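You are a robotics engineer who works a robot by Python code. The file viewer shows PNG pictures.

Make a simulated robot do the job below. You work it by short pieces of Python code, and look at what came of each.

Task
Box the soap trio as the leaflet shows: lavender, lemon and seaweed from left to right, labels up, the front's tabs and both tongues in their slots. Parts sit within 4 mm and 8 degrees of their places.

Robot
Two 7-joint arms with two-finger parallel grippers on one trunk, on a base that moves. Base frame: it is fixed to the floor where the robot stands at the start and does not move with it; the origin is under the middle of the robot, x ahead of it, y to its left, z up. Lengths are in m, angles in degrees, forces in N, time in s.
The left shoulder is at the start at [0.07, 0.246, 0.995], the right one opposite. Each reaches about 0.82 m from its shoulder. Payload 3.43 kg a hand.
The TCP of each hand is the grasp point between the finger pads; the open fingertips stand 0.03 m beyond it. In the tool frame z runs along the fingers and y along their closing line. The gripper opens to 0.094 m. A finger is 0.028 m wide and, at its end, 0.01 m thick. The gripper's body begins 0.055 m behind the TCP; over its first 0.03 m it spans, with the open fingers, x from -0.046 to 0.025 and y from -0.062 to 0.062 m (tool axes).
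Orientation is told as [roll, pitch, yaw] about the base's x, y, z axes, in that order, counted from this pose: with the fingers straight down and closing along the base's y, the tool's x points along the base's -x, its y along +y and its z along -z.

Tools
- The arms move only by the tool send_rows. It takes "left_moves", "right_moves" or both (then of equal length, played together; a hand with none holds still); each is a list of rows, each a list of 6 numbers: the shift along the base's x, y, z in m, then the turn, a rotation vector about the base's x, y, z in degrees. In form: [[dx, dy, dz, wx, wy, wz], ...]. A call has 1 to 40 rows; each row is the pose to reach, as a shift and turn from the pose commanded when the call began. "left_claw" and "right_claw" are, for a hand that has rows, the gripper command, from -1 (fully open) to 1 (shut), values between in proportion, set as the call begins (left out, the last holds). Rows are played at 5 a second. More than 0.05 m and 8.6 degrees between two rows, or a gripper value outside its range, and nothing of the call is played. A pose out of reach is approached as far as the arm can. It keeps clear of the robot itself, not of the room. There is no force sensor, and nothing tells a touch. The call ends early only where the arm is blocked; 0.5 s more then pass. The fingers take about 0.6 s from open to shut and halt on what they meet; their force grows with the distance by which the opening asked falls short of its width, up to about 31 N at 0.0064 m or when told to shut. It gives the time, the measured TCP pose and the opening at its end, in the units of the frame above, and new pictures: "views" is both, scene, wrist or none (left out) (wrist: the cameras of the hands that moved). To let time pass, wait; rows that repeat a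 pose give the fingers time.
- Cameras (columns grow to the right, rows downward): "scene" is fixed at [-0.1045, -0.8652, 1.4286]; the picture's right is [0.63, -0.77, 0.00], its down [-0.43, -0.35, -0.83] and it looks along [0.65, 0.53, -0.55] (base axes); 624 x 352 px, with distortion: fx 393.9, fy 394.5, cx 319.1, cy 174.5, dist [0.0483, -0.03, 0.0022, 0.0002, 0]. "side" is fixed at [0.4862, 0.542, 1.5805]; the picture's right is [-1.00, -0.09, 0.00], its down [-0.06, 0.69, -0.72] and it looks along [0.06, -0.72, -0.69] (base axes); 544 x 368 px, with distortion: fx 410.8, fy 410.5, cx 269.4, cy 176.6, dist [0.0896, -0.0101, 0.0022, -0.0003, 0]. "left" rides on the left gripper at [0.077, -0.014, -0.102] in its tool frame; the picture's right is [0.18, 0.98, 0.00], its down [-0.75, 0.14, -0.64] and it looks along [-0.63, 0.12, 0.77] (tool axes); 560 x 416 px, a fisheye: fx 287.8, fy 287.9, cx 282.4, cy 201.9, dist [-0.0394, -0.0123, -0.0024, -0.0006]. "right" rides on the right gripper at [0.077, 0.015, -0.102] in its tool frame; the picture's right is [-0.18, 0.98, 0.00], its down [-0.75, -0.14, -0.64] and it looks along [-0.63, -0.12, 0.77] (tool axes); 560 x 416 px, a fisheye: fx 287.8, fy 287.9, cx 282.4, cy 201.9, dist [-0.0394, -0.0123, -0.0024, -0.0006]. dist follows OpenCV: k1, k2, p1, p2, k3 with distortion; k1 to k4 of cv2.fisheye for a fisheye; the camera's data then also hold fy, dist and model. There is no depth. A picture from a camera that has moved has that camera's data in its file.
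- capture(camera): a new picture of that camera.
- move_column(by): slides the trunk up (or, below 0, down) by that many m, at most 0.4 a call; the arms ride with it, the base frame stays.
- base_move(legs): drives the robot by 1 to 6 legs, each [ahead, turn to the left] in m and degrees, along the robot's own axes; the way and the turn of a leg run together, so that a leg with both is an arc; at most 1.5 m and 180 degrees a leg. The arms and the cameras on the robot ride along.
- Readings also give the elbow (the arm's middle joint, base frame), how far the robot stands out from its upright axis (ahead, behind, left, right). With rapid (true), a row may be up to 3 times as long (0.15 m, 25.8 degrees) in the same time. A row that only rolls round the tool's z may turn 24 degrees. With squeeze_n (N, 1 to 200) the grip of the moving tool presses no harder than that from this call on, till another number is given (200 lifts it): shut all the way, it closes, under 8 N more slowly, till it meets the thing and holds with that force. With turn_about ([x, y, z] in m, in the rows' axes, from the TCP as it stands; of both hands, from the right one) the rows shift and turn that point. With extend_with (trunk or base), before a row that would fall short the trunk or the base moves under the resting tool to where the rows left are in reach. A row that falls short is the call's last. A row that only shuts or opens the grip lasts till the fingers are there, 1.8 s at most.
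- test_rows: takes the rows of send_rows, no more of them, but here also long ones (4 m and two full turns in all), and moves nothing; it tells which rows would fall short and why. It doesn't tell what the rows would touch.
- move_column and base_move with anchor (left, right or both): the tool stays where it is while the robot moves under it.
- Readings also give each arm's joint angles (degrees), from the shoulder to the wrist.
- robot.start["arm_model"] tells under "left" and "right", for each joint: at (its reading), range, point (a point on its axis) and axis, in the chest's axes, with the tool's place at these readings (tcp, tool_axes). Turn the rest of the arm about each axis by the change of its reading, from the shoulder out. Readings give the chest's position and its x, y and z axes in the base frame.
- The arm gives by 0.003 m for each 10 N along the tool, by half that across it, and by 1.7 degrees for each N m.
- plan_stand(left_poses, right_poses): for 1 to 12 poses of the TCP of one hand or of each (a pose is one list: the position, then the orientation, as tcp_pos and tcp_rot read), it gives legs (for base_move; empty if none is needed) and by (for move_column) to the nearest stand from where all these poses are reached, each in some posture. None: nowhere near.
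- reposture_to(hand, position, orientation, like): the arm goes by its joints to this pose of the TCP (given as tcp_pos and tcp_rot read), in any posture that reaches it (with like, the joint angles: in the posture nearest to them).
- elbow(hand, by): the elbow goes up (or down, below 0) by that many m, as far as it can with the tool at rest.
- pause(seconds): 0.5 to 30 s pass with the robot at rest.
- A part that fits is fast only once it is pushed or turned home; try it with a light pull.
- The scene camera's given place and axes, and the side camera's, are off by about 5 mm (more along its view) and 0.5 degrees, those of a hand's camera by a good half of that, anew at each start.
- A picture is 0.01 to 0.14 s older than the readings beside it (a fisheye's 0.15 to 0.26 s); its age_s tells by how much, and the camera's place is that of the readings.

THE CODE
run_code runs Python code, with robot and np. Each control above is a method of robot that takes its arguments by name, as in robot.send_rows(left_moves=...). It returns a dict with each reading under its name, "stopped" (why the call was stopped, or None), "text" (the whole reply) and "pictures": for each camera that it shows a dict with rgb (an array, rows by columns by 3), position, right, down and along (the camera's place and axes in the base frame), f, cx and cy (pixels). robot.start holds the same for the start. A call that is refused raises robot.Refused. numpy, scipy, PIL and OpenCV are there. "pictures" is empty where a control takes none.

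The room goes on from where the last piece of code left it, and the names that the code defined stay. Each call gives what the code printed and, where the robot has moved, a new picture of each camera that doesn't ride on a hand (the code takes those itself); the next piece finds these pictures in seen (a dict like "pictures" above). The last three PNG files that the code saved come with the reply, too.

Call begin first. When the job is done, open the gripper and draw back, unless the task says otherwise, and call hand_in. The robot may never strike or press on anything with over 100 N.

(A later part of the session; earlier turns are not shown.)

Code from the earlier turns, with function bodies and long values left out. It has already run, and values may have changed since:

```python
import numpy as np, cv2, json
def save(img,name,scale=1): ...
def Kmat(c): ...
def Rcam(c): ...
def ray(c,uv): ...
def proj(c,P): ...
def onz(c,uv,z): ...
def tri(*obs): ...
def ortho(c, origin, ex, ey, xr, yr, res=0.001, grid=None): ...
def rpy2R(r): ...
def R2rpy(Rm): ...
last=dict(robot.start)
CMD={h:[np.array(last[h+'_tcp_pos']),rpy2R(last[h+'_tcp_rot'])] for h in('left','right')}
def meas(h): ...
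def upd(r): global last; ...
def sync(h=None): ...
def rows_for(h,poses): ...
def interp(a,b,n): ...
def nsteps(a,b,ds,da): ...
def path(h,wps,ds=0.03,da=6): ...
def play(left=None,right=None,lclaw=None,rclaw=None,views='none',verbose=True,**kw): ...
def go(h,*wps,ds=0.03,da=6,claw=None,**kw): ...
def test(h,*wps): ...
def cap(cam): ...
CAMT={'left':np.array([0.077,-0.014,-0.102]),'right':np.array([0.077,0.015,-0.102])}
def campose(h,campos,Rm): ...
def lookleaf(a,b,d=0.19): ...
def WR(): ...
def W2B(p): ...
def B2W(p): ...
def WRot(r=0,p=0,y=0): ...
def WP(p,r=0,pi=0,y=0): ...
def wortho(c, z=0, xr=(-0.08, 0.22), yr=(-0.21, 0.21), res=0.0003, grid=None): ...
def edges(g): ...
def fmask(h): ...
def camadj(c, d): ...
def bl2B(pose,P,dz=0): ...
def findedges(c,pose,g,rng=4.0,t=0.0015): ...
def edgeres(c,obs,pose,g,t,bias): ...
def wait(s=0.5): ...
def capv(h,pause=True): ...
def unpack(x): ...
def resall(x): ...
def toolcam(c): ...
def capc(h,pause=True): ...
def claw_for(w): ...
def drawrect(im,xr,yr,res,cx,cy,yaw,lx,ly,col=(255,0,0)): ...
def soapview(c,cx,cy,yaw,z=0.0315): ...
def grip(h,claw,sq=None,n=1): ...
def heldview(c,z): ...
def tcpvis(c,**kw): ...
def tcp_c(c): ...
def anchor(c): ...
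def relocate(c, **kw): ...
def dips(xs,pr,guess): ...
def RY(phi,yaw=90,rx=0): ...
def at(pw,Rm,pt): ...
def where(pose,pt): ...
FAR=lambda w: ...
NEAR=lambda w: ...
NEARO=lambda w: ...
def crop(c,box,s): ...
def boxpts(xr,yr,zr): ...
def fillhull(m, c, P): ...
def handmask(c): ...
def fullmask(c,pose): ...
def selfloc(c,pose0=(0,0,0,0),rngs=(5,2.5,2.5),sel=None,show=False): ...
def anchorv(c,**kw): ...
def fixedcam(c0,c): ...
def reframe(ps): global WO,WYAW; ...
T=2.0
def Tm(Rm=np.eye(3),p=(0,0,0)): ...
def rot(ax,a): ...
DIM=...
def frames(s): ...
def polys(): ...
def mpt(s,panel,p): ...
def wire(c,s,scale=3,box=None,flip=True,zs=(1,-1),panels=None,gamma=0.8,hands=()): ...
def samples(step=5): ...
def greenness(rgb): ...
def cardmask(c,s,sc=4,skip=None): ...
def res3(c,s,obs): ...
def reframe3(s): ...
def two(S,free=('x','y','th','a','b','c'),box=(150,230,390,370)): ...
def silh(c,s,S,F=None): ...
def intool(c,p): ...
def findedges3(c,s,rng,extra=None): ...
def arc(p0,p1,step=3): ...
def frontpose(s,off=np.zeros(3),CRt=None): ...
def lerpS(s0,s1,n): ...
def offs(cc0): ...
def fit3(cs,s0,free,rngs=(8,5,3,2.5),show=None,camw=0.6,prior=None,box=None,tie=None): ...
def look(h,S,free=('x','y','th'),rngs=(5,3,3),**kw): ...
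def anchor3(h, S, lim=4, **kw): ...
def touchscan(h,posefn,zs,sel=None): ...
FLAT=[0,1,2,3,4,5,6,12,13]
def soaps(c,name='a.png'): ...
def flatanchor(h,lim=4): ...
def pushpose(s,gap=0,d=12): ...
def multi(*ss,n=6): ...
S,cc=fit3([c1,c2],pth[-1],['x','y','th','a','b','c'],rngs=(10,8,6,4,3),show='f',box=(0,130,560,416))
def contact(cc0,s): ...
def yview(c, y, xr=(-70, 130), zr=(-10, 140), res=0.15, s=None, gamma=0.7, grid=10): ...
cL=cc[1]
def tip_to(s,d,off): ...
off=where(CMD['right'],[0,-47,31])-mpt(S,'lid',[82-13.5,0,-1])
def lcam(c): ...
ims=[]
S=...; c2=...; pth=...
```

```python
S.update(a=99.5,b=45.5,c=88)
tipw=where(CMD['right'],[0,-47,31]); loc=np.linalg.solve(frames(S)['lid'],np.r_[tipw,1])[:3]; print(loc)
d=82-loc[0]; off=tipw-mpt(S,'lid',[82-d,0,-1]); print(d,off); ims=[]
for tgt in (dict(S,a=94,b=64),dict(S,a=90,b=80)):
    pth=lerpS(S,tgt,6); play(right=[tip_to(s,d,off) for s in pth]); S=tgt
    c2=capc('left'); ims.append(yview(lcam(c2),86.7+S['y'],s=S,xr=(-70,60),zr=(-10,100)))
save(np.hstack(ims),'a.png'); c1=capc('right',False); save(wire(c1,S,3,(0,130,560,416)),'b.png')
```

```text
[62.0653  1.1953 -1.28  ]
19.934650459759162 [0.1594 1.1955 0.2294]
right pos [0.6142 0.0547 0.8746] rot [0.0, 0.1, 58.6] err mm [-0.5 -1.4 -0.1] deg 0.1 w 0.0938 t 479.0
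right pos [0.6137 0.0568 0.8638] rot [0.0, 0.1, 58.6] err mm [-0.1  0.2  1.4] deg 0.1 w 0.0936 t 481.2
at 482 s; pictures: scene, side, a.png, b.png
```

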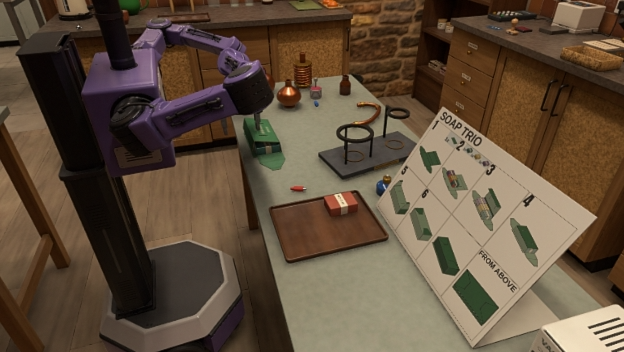

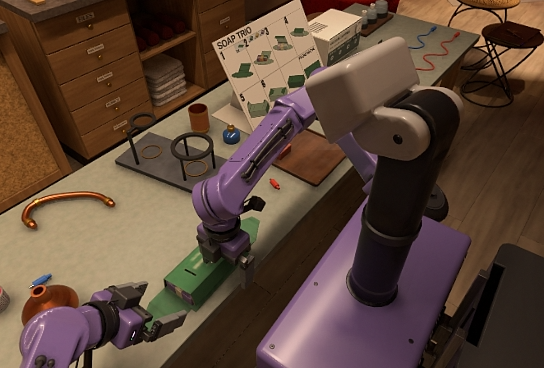

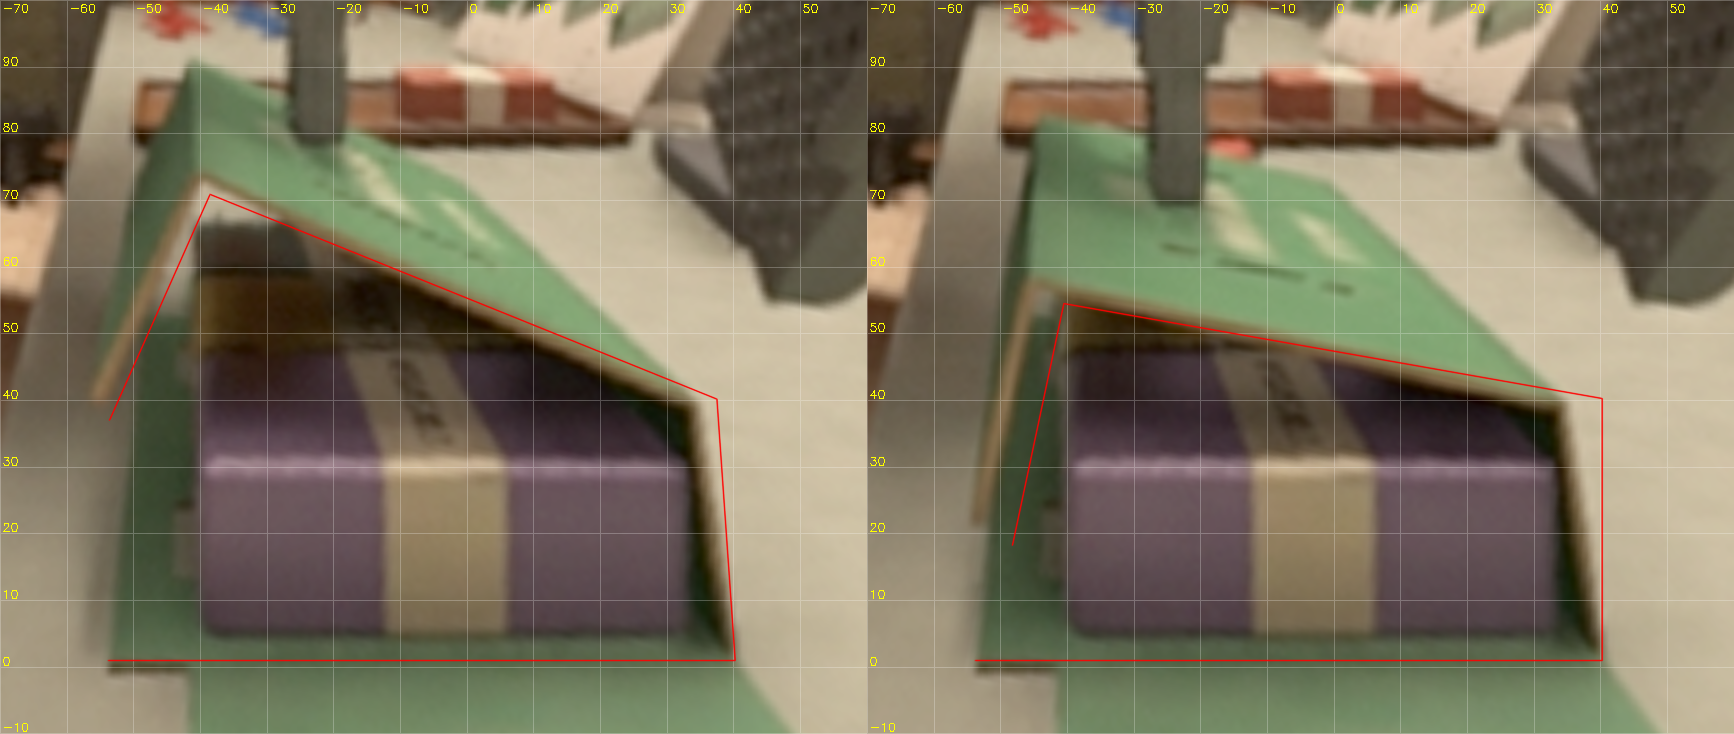

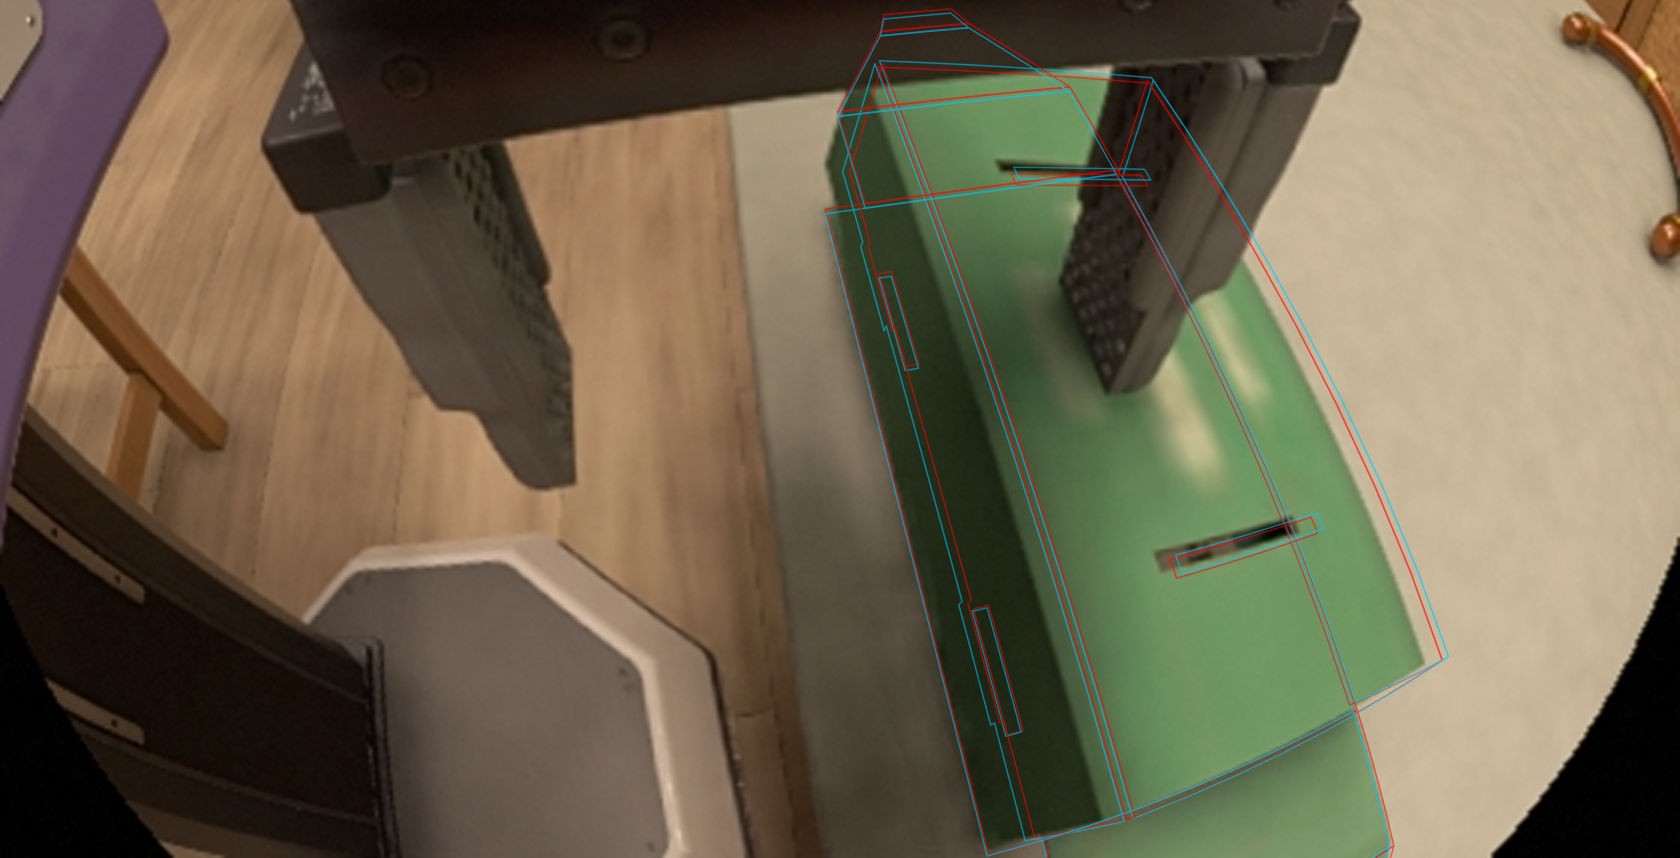

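```python
S.update(a=98,b=69)
pth=multi(S,dict(S,a=86,b=56),dict(S,a=68,b=38),dict(S,a=60,b=30),n=6)
play(right=[tip_to(s,20,np.zeros(3)) for s in pth])
p=where(CMD['right'],[0,0,31]); go('right',at(p+[10,0,50],RY(0),[0,0,31]))
c2=capc('left'); S.update(a=66,b=36); save(yview(lcam(c2),86.7+S['y'],s=S,xr=(-70,100),zr=(-10,140)),'a.png')
go('right',at([-20,-15,200],RY(0,0),[0,0,0]),da=8)
c1=capc('right'); Sx,cc=fit3([c1],S,['x','y','th'],rngs=(4,3,3),show='f'); 
```

```text
right pos [0.6818 0.013  0.9069] rot [0.2, 0.3, 58.5] err mm [-1.5 -1.1 -0.2] deg 0.4 w 0.0937 t 485.6
right pos [0.6919 0.0074 0.9594] rot [0.1, 0.1, 58.7] err mm [ 0.1 -1.5  2.3] deg 0.2 w 0.0937 t 486.5
right pos [0.6444 0.018  0.9798] rot [-0.2, -0.2, -31.5] err mm [-2.2 -1.   0.7] deg 0.3 w 0.0937 t 489.9
{'x': (-0.5, 0.6), 'y': (-1.0, 0.6), 'th': (-0.0, 0.0)} n [110] med 0.07 cam [-0. -0. -1.]
at 490 s; pictures: scene, side, a.png, f0.png
```

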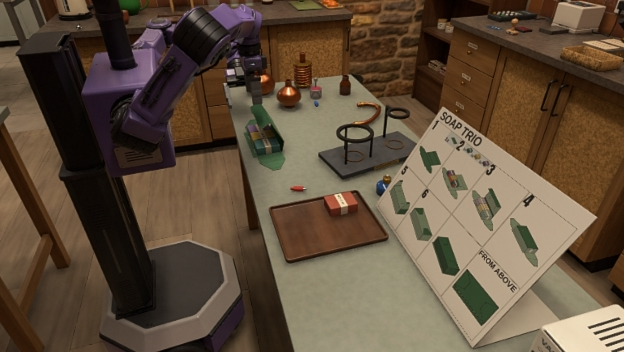

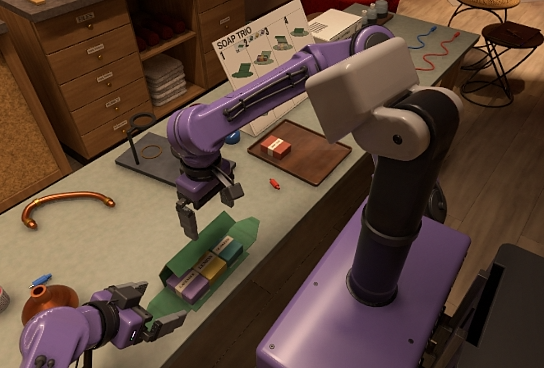

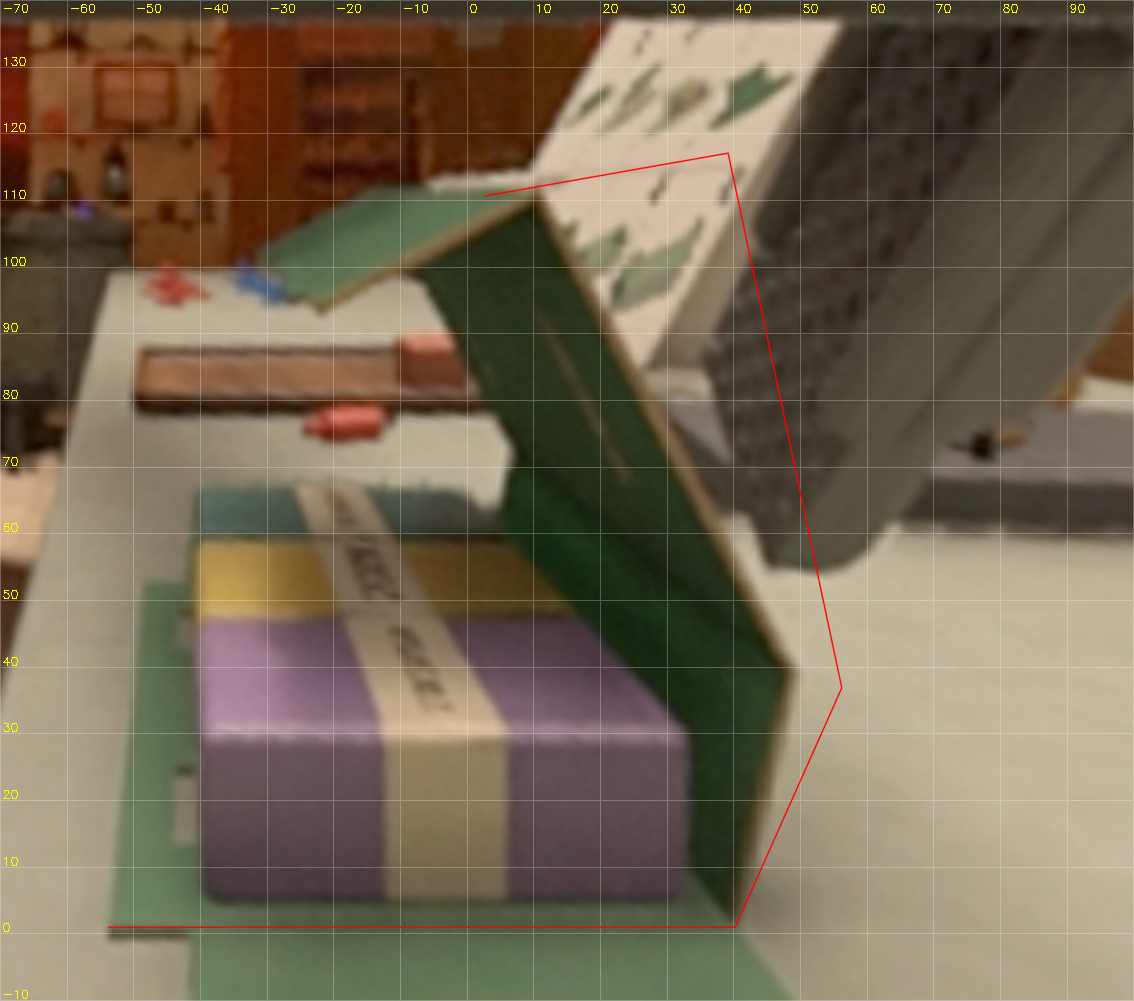

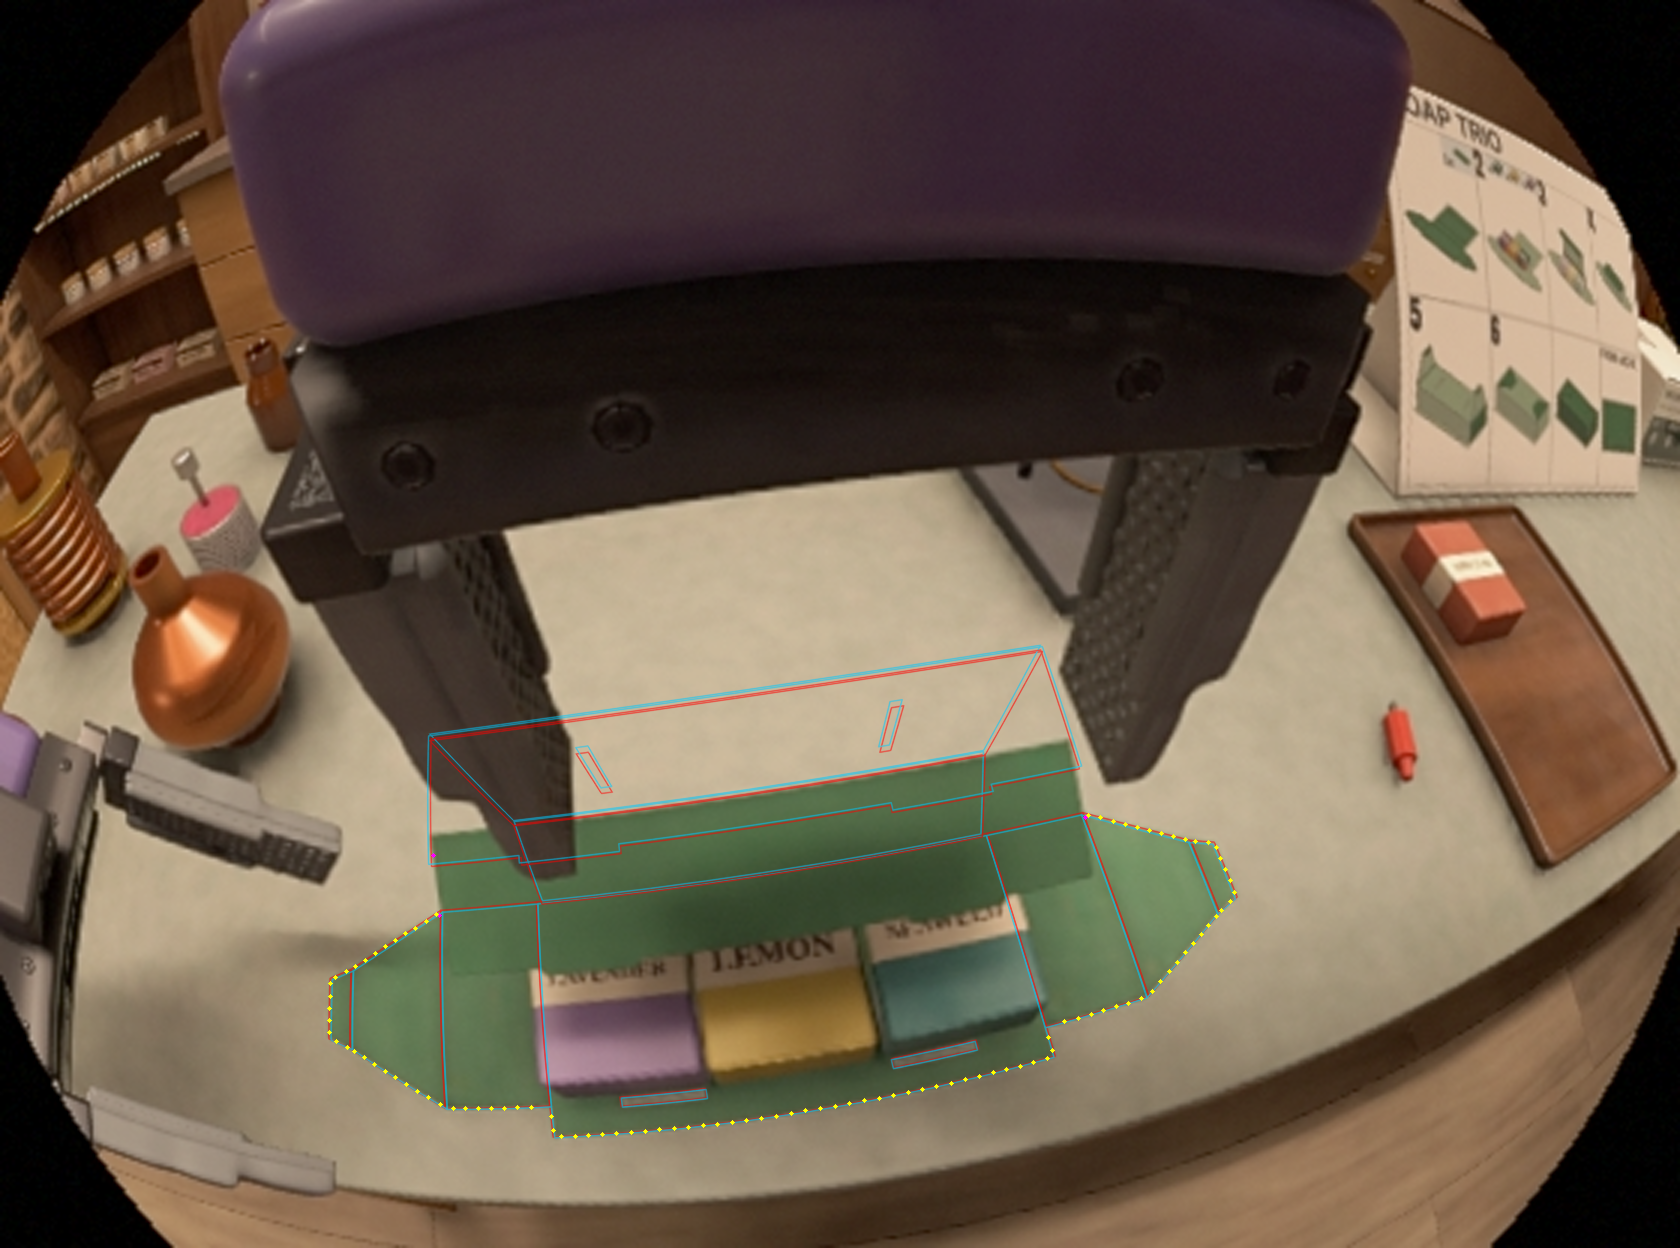

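```python
import inspect
print(DIM, T, FLAT, CAMT)
import time
S.update(a=77,b=41,c=88)
cl=lcam(capc('left')); cr=capc('right')
save(wire(cl,S,2),'a.png'); save(wire(cr,S,2),'b.png')
c=robot.capture(camera='side'); save(c['pictures']['side']['rgb'],'c.png',2)
```

```text
{'hw': 41.06, 'back': 39.3, 'lid': 82.0, 'front': 37.1, 'ly': 86.74, 'lipy': 88.88, 'lip': -52.97, 'side': 41.4, 'flap': 41.5, 'tong': 10.45, 'tw': 17.0, 'te': 13.2} 2.0 [0, 1, 2, 3, 4, 5, 6, 12, 13] {'left': array([ 0.077, -0.014, -0.102]), 'right': array([ 0.077,  0.015, -0.102])}
at 491 s; pictures: scene, side, a.png, b.png, c.png
```

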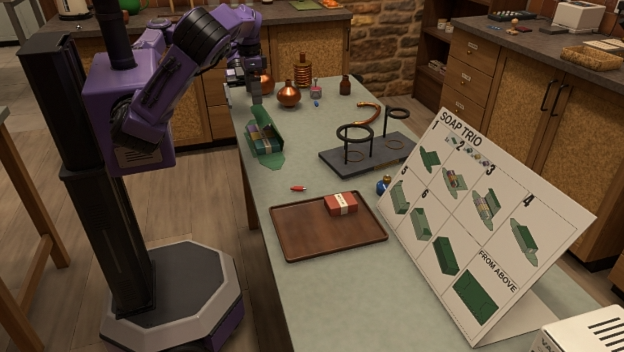

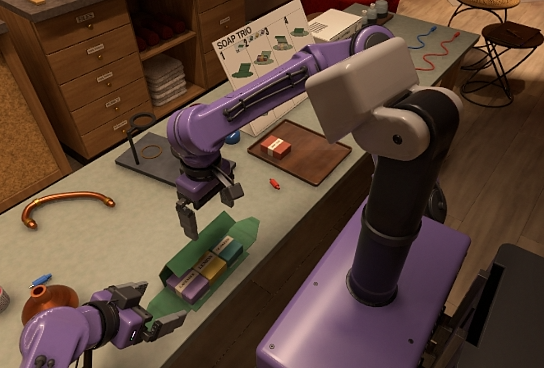

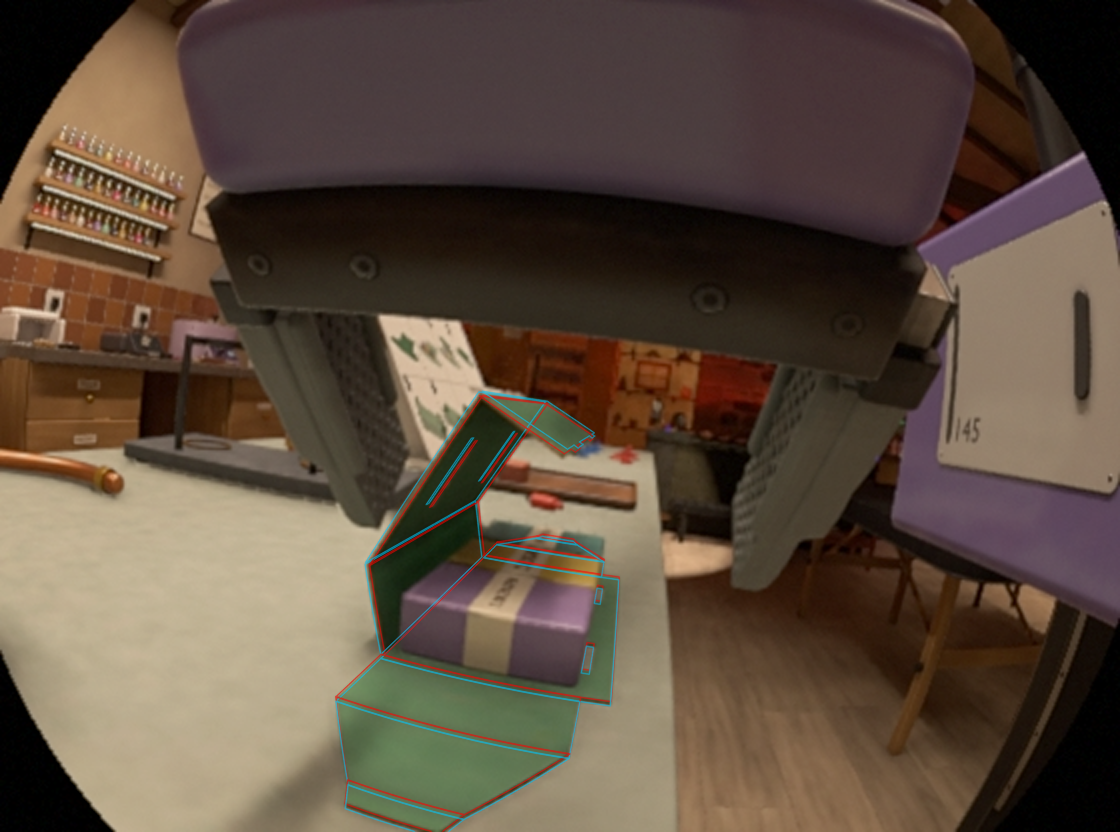

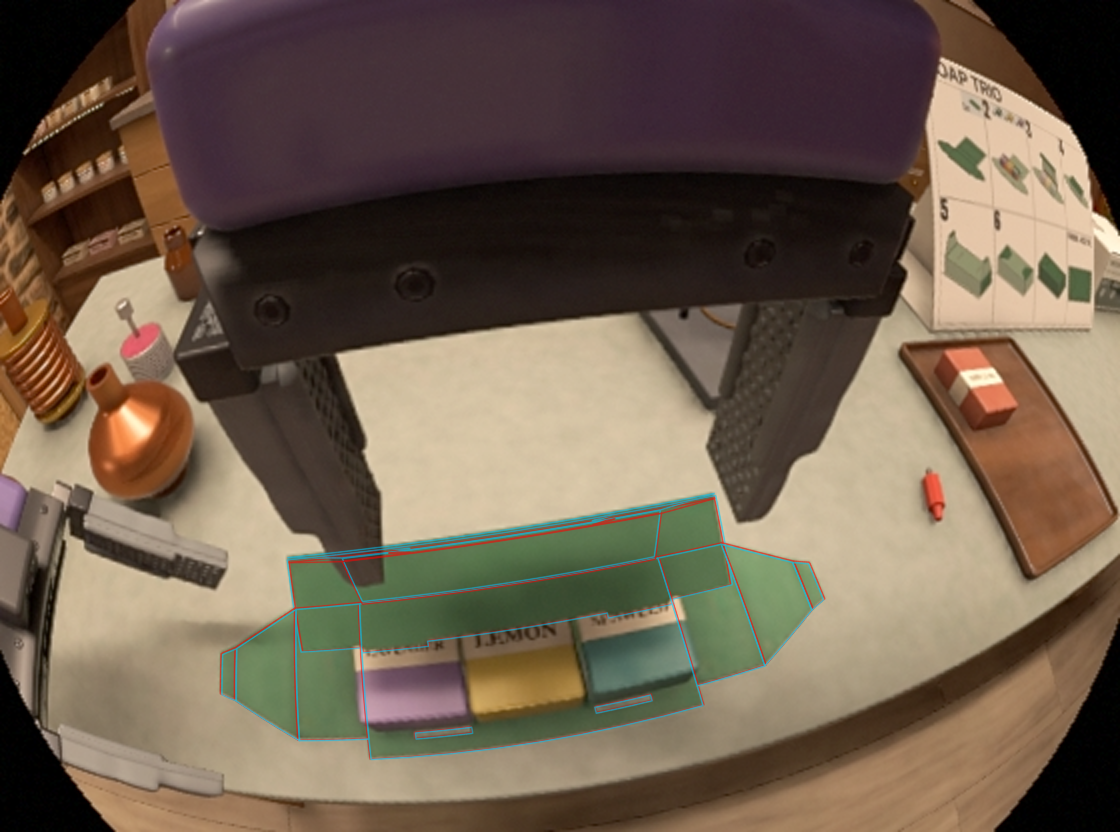

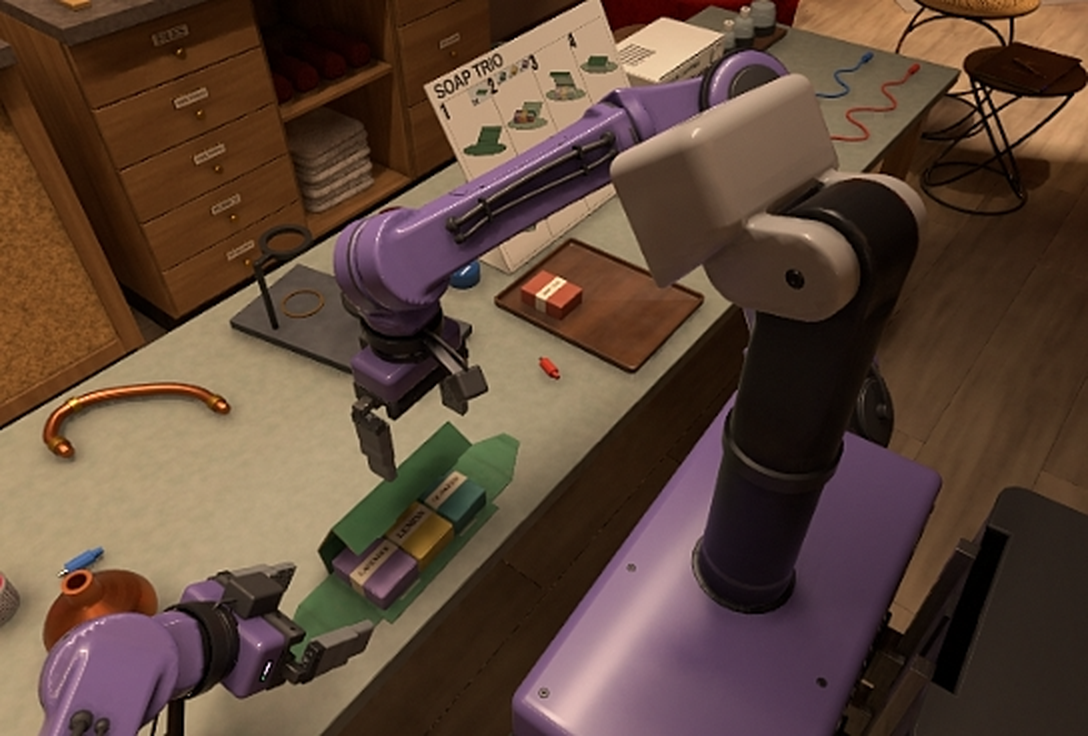

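```python
RP=RY(-25,yaw=0); LEAD=[-14,0,31]
pp=lambda x,y,z=19: at([x,y,z],RP,LEAD)
test('right',pp(-75,0,140),pp(-55,0,19),pp(-55,56,19),pp(-55,-56,19))
go('right',pp(-75,0,150),claw=claw_for(0.016))
go('right',pp(-60,0,60),pp(-50,0,25),ds=0.015)
cr=capc('right'); cl=lcam(capc('left'))
print(tcpvis(cr,sel=FLAT), B2W(CMD['right'][0])*1e3)
save(wire(cl,S,2),'a.png'); save(wire(cr,S,2),'b.png')
```

```text
right hand would fall short: row 7 (row 7: joint 4 at its end (1 is at the shoulder); short by 0.004 m and 0.0 degrees; the last pose is in reach with the trunk moved by -0.05 m; with extend_with the robot looks for a place from which the rows are in reach)
right pos [0.5837 0.0752 0.95  ] rot [0.0, -25.0, -31.7] err mm [-1.8  1.3 -1.3] deg 0.2 w 0.0388 t 492.9
right pos [0.6049 0.06   0.8255] rot [0.0, -25.0, -31.7] err mm [-1.9 -0.9 -0.8] deg 0.2 w 0.0157 t 495.8
(array([-75.9259,  -0.7443,  46.6894]), np.float64(0.18486190833526447), 98, np.float64(0.09)) [-75.7895   0.      47.1789]
at 497 s; pictures: scene, side, a.png, b.png
```

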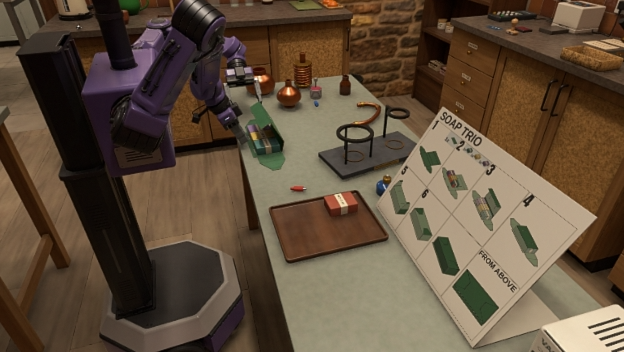

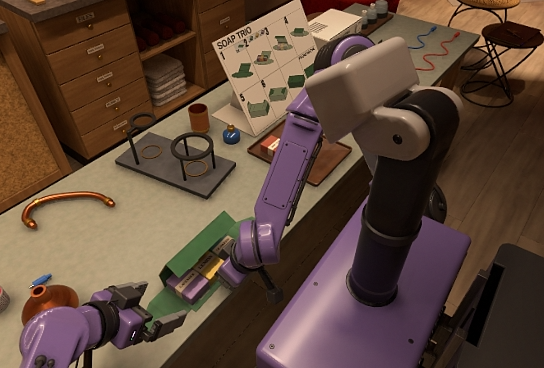

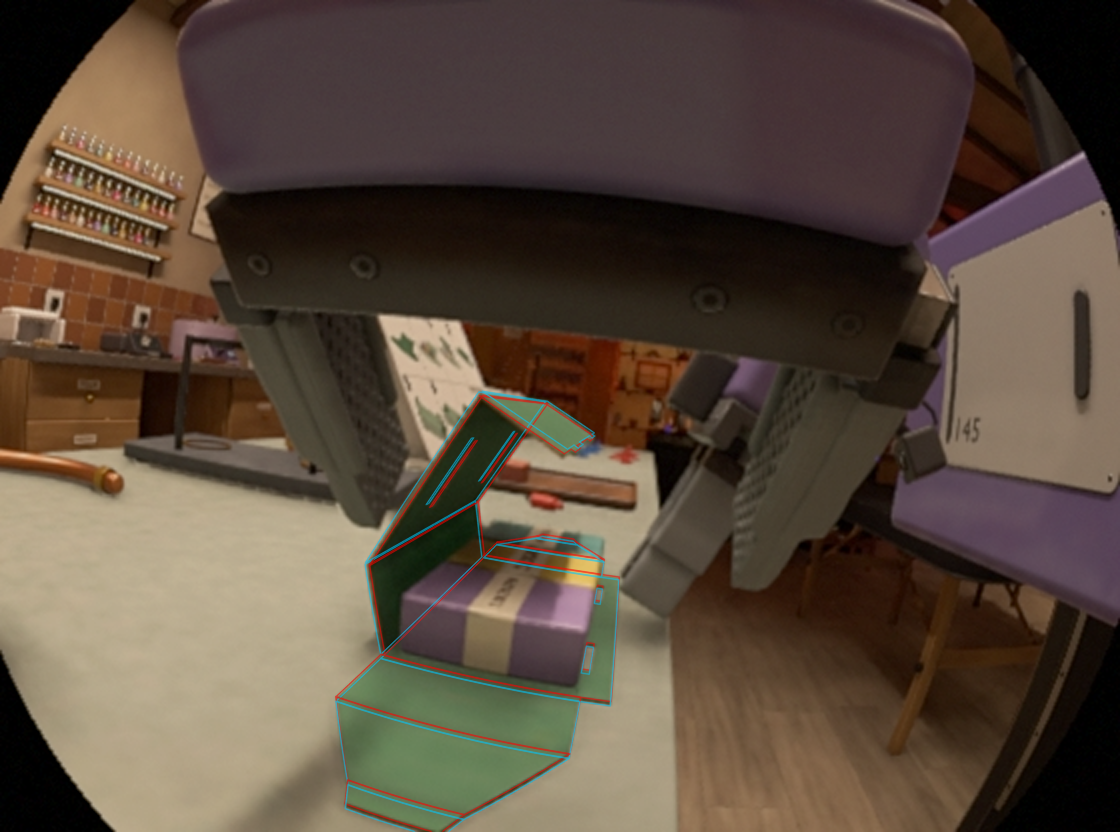

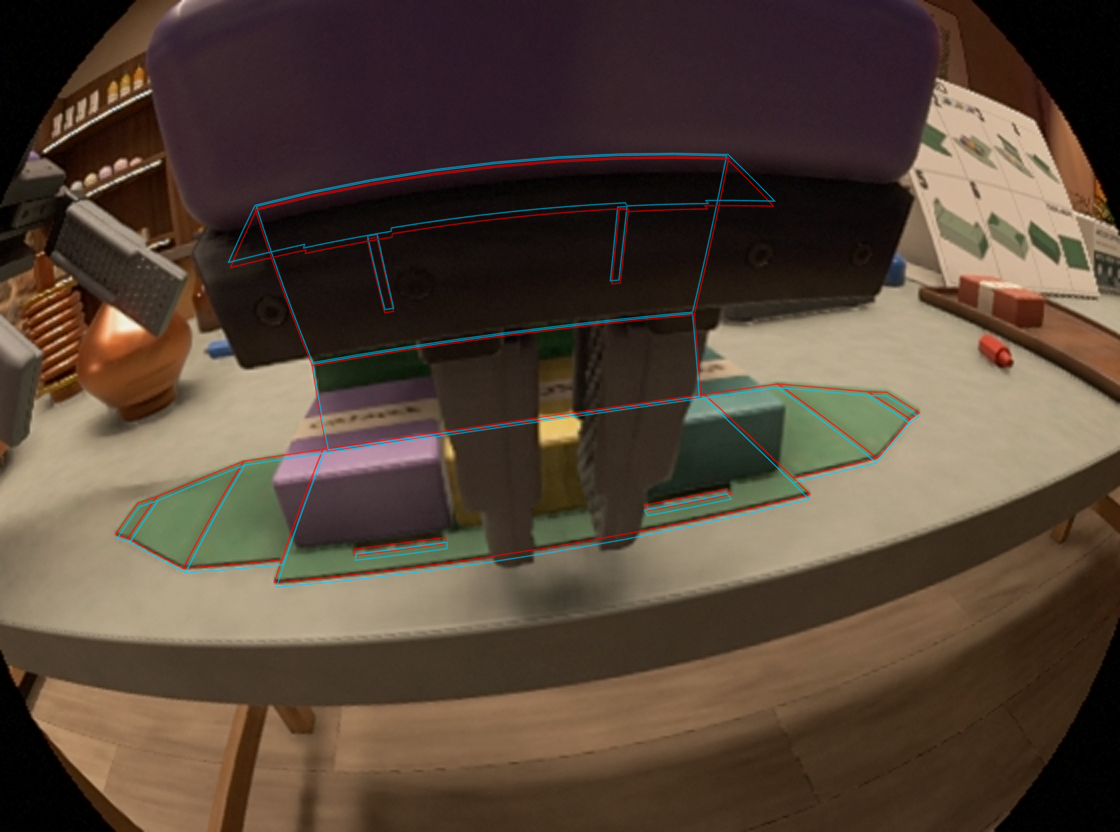

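```python
def frontview(c,z=2,name=None):
    ps,n,e=selfloc(c,sel=FLAT); print('pose',ps,n,e)
    c2=dict(c); c2['position']=c['position']-WR()@np.array([ps[0],ps[1],ps[3]])/1e3
    c2['rgb']=(255*(c['rgb']/255.)**0.7).astype(np.uint8)
    im=wortho(c2,z/1e3,(-0.06,-0.02),(-0.1,0.1),0.00015,0.005)
    if name: save(im,name)
    return im
im1=frontview(cr,2); im2=frontview(cr,29)
save(np.vstack([im1,im2]),'a.png')
for t in(-25,-22,-20,-18):
    for yaw in (0,15,-15):
        r=robot.test_rows(right_moves=rows_for('right',[at([-50,-56,19],RY(t,yaw),LEAD)])); print(t,yaw,r['text'][:90])
print(last['right_joints'] if 'right_joints' in last else list(last))
```

```text
pose [-0.538  -1.5631  0.1849  1.0569] 98 0.08979791447699975
pose [-0.538  -1.5631  0.1849  1.0569] 98 0.08979791447699975
-25 0 every row is in reach
-25 15 every row is in reach
-25 -15 every row is in reach
-22 0 every row is in reach
-22 15 every row is in reach
-22 -15 every row is in reach
-20 0 every row is in reach
-20 15 every row is in reach
-20 -15 every row is in reach
-18 0 every row is in reach
-18 15 every row is in reach
-18 -15 every row is in reach
['stopped', 'text', 'time', 'left_tcp_pos', 'left_tcp_rot', 'left_width', 'left_joint angles', 'left_elbow', 'right_tcp_pos', 'right_tcp_rot', 'right_width', 'right_joint angles', 'right_elbow', 'trunk travel left (down, up)', 'robot x, y, heading', 'stands out', 'chest position', 'chest axes', 'pictures', 'arm_model', "right joints allow a turn about the tool's z of", "left joints allow a turn about the tool's z of"]
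at 497 s; pictures: scene, side, a.png
```

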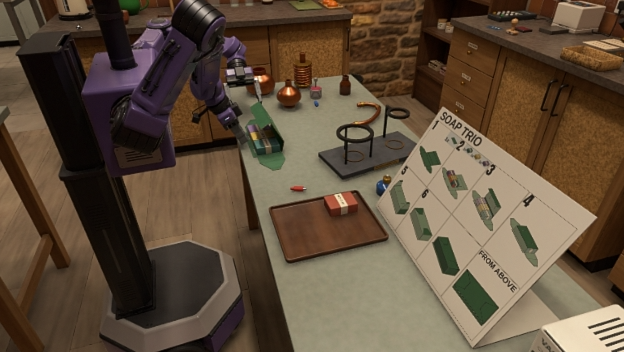

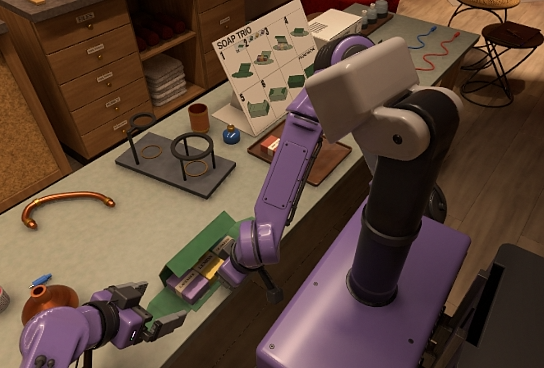

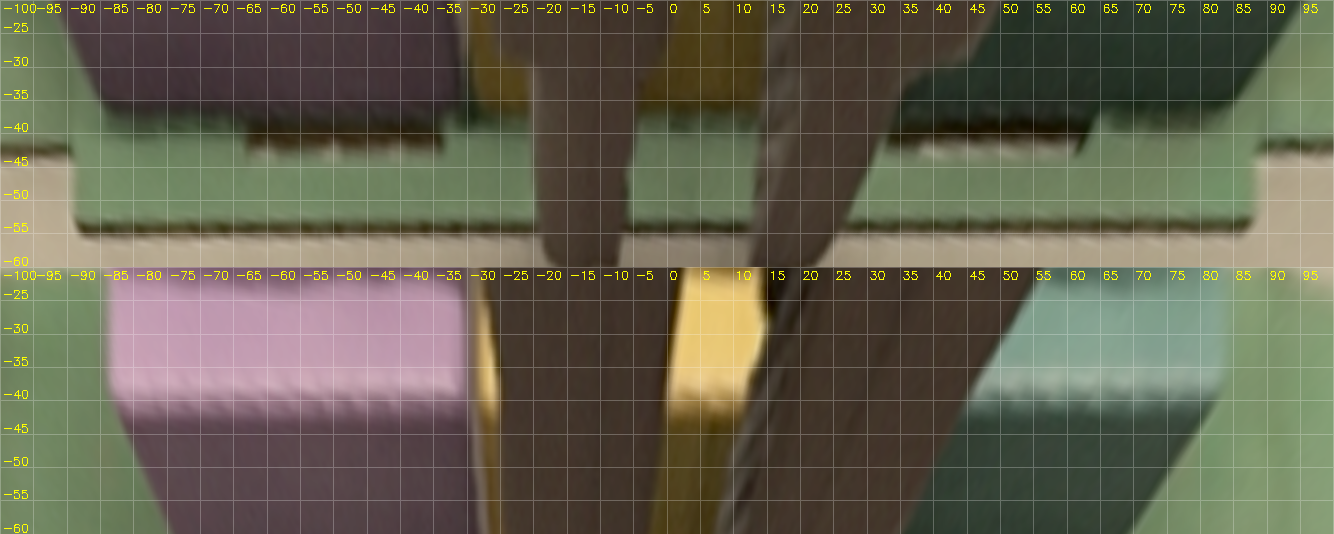

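```python
cr=flatanchor('right')
go('right',pp(-46,0,20),ds=0.004); go('right',pp(-37,0,20),ds=0.002); go('right',pp(-48,0,21),ds=0.005)
cr=capc('right'); im0=im1; im1=frontview(cr,2); im2=frontview(cr,29)
save(np.vstack([im0,im1,im2]),'a.png')
```

```text
vis [-76.0086  -0.7193  46.8282] shift [-0.2191 -0.7193 -0.3507] 99 0.09 read [-1.1252 -1.0335 -0.8917] 0.18453277096311602
right pos [0.609  0.0585 0.8214] rot [0.2, -24.9, -31.8] err mm [-1.2 -0.3  0.1] deg 0.3 w 0.0157 t 498.1
right pos [0.6172 0.0537 0.8224] rot [0.3, -24.9, -31.8] err mm [-0.7 -0.4  1.1] deg 0.4 w 0.0157 t 499.4
right pos [0.6078 0.0594 0.8231] rot [0.0, -25.0, -31.8] err mm [-0.7 -0.5  0.8] deg 0.3 w 0.0157 t 500.3
pose [ 0.4085 -1.4711  0.2283 -1.0288] 98 0.09380877802658656
pose [ 0.4085 -1.4711  0.2283 -1.0288] 98 0.09380877802658656
at 501 s; pictures: scene, side, a.png
```

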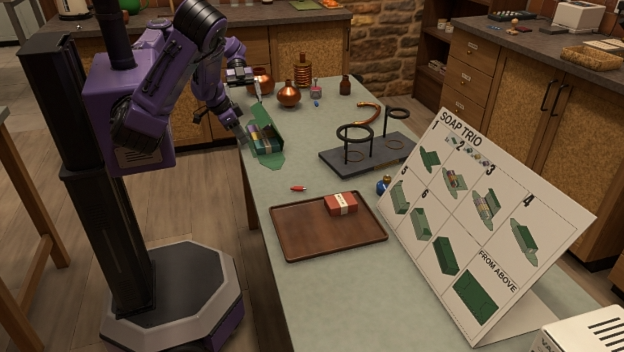

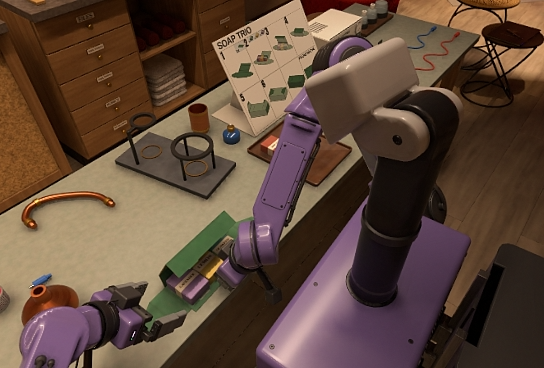

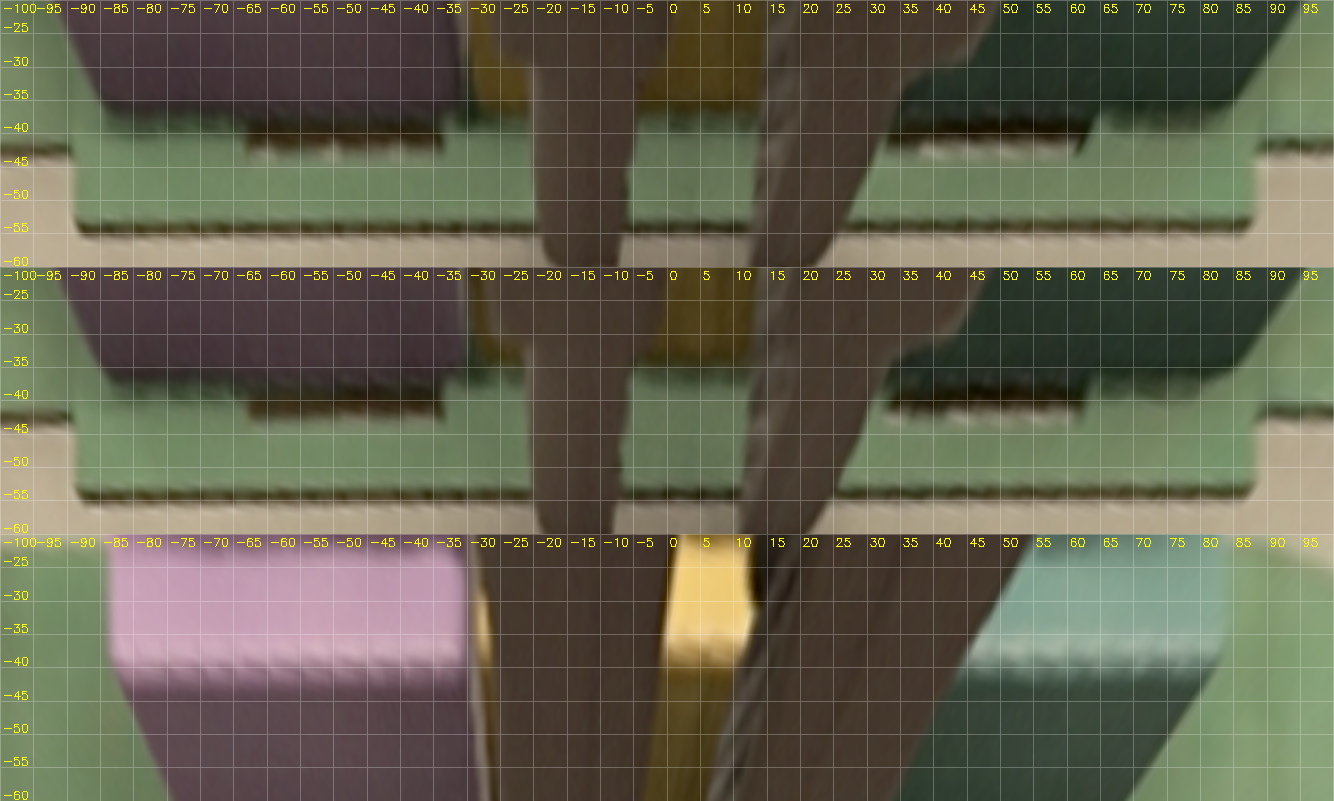

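```python
for y in(52,-55):
    go('right',pp(-48,y,21),ds=0.015); cr=flatanchor('right')
    go('right',pp(-45,y,20),ds=0.004,verbose=False); go('right',pp(-36.8,y,20),ds=0.002); go('right',pp(-48,y,21),ds=0.005,verbose=False)
go('right',pp(-55,0,40),ds=0.015,claw=1); wait(0.5)
cr=capc('right'); im1=frontview(cr,2); im2=frontview(cr,29)
save(np.vstack([im0,im1,im2]),'a.png')
cl=lcam(capc('left')); save(wire(cl,S,3,box=(140,170,360,380)),'b.png')
```

```text
right pos [0.6364 0.1047 0.8238] rot [0.0, -24.9, -31.7] err mm [0.7 0.5 1.5] deg 0.3 w 0.0157 t 502.2
vis [-73.2699  52.0197  44.0035] shift [0.5196 0.0197 0.8246] 99 0.07 read [0.3459 0.6782 1.6083] -0.025287261233410827
right pos [0.644  0.099  0.8206] rot [0.2, -25.0, -31.7] err mm [-1.2  0.6 -0.7] deg 0.2 w 0.0157 t 504.5
right pos [0.5784 0.0123 0.8215] rot [0.2, -25.0, -31.8] err mm [-1.4 -0.6 -0.8] deg 0.3 w 0.0157 t 507.7
vis [-74.4586 -56.5464  42.7144] shift [-0.6692 -1.5464 -0.4645] 92 0.08 read [-0.8545 -1.2725 -0.6917] 0.1804421226778189
right pos [0.5896 0.0092 0.8222] rot [0.1, -24.8, -31.7] err mm [0.3 2.1 0.9] deg 0.3 w 0.0157 t 510.4
right pos [0.6025 0.0656 0.843 ] rot [-0.2, -25.0, -31.8] err mm [-0.   2.1  1.7] deg 0.5 w 0.0002 t 512.6
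pose [ 0.0265 -0.6039 -0.0148  0.1306] 117 0.09362739341411924
pose [ 0.0265 -0.6039 -0.0148  0.1306] 117 0.09362739341411924
at 514 s; pictures: scene, side, a.png, b.png
```

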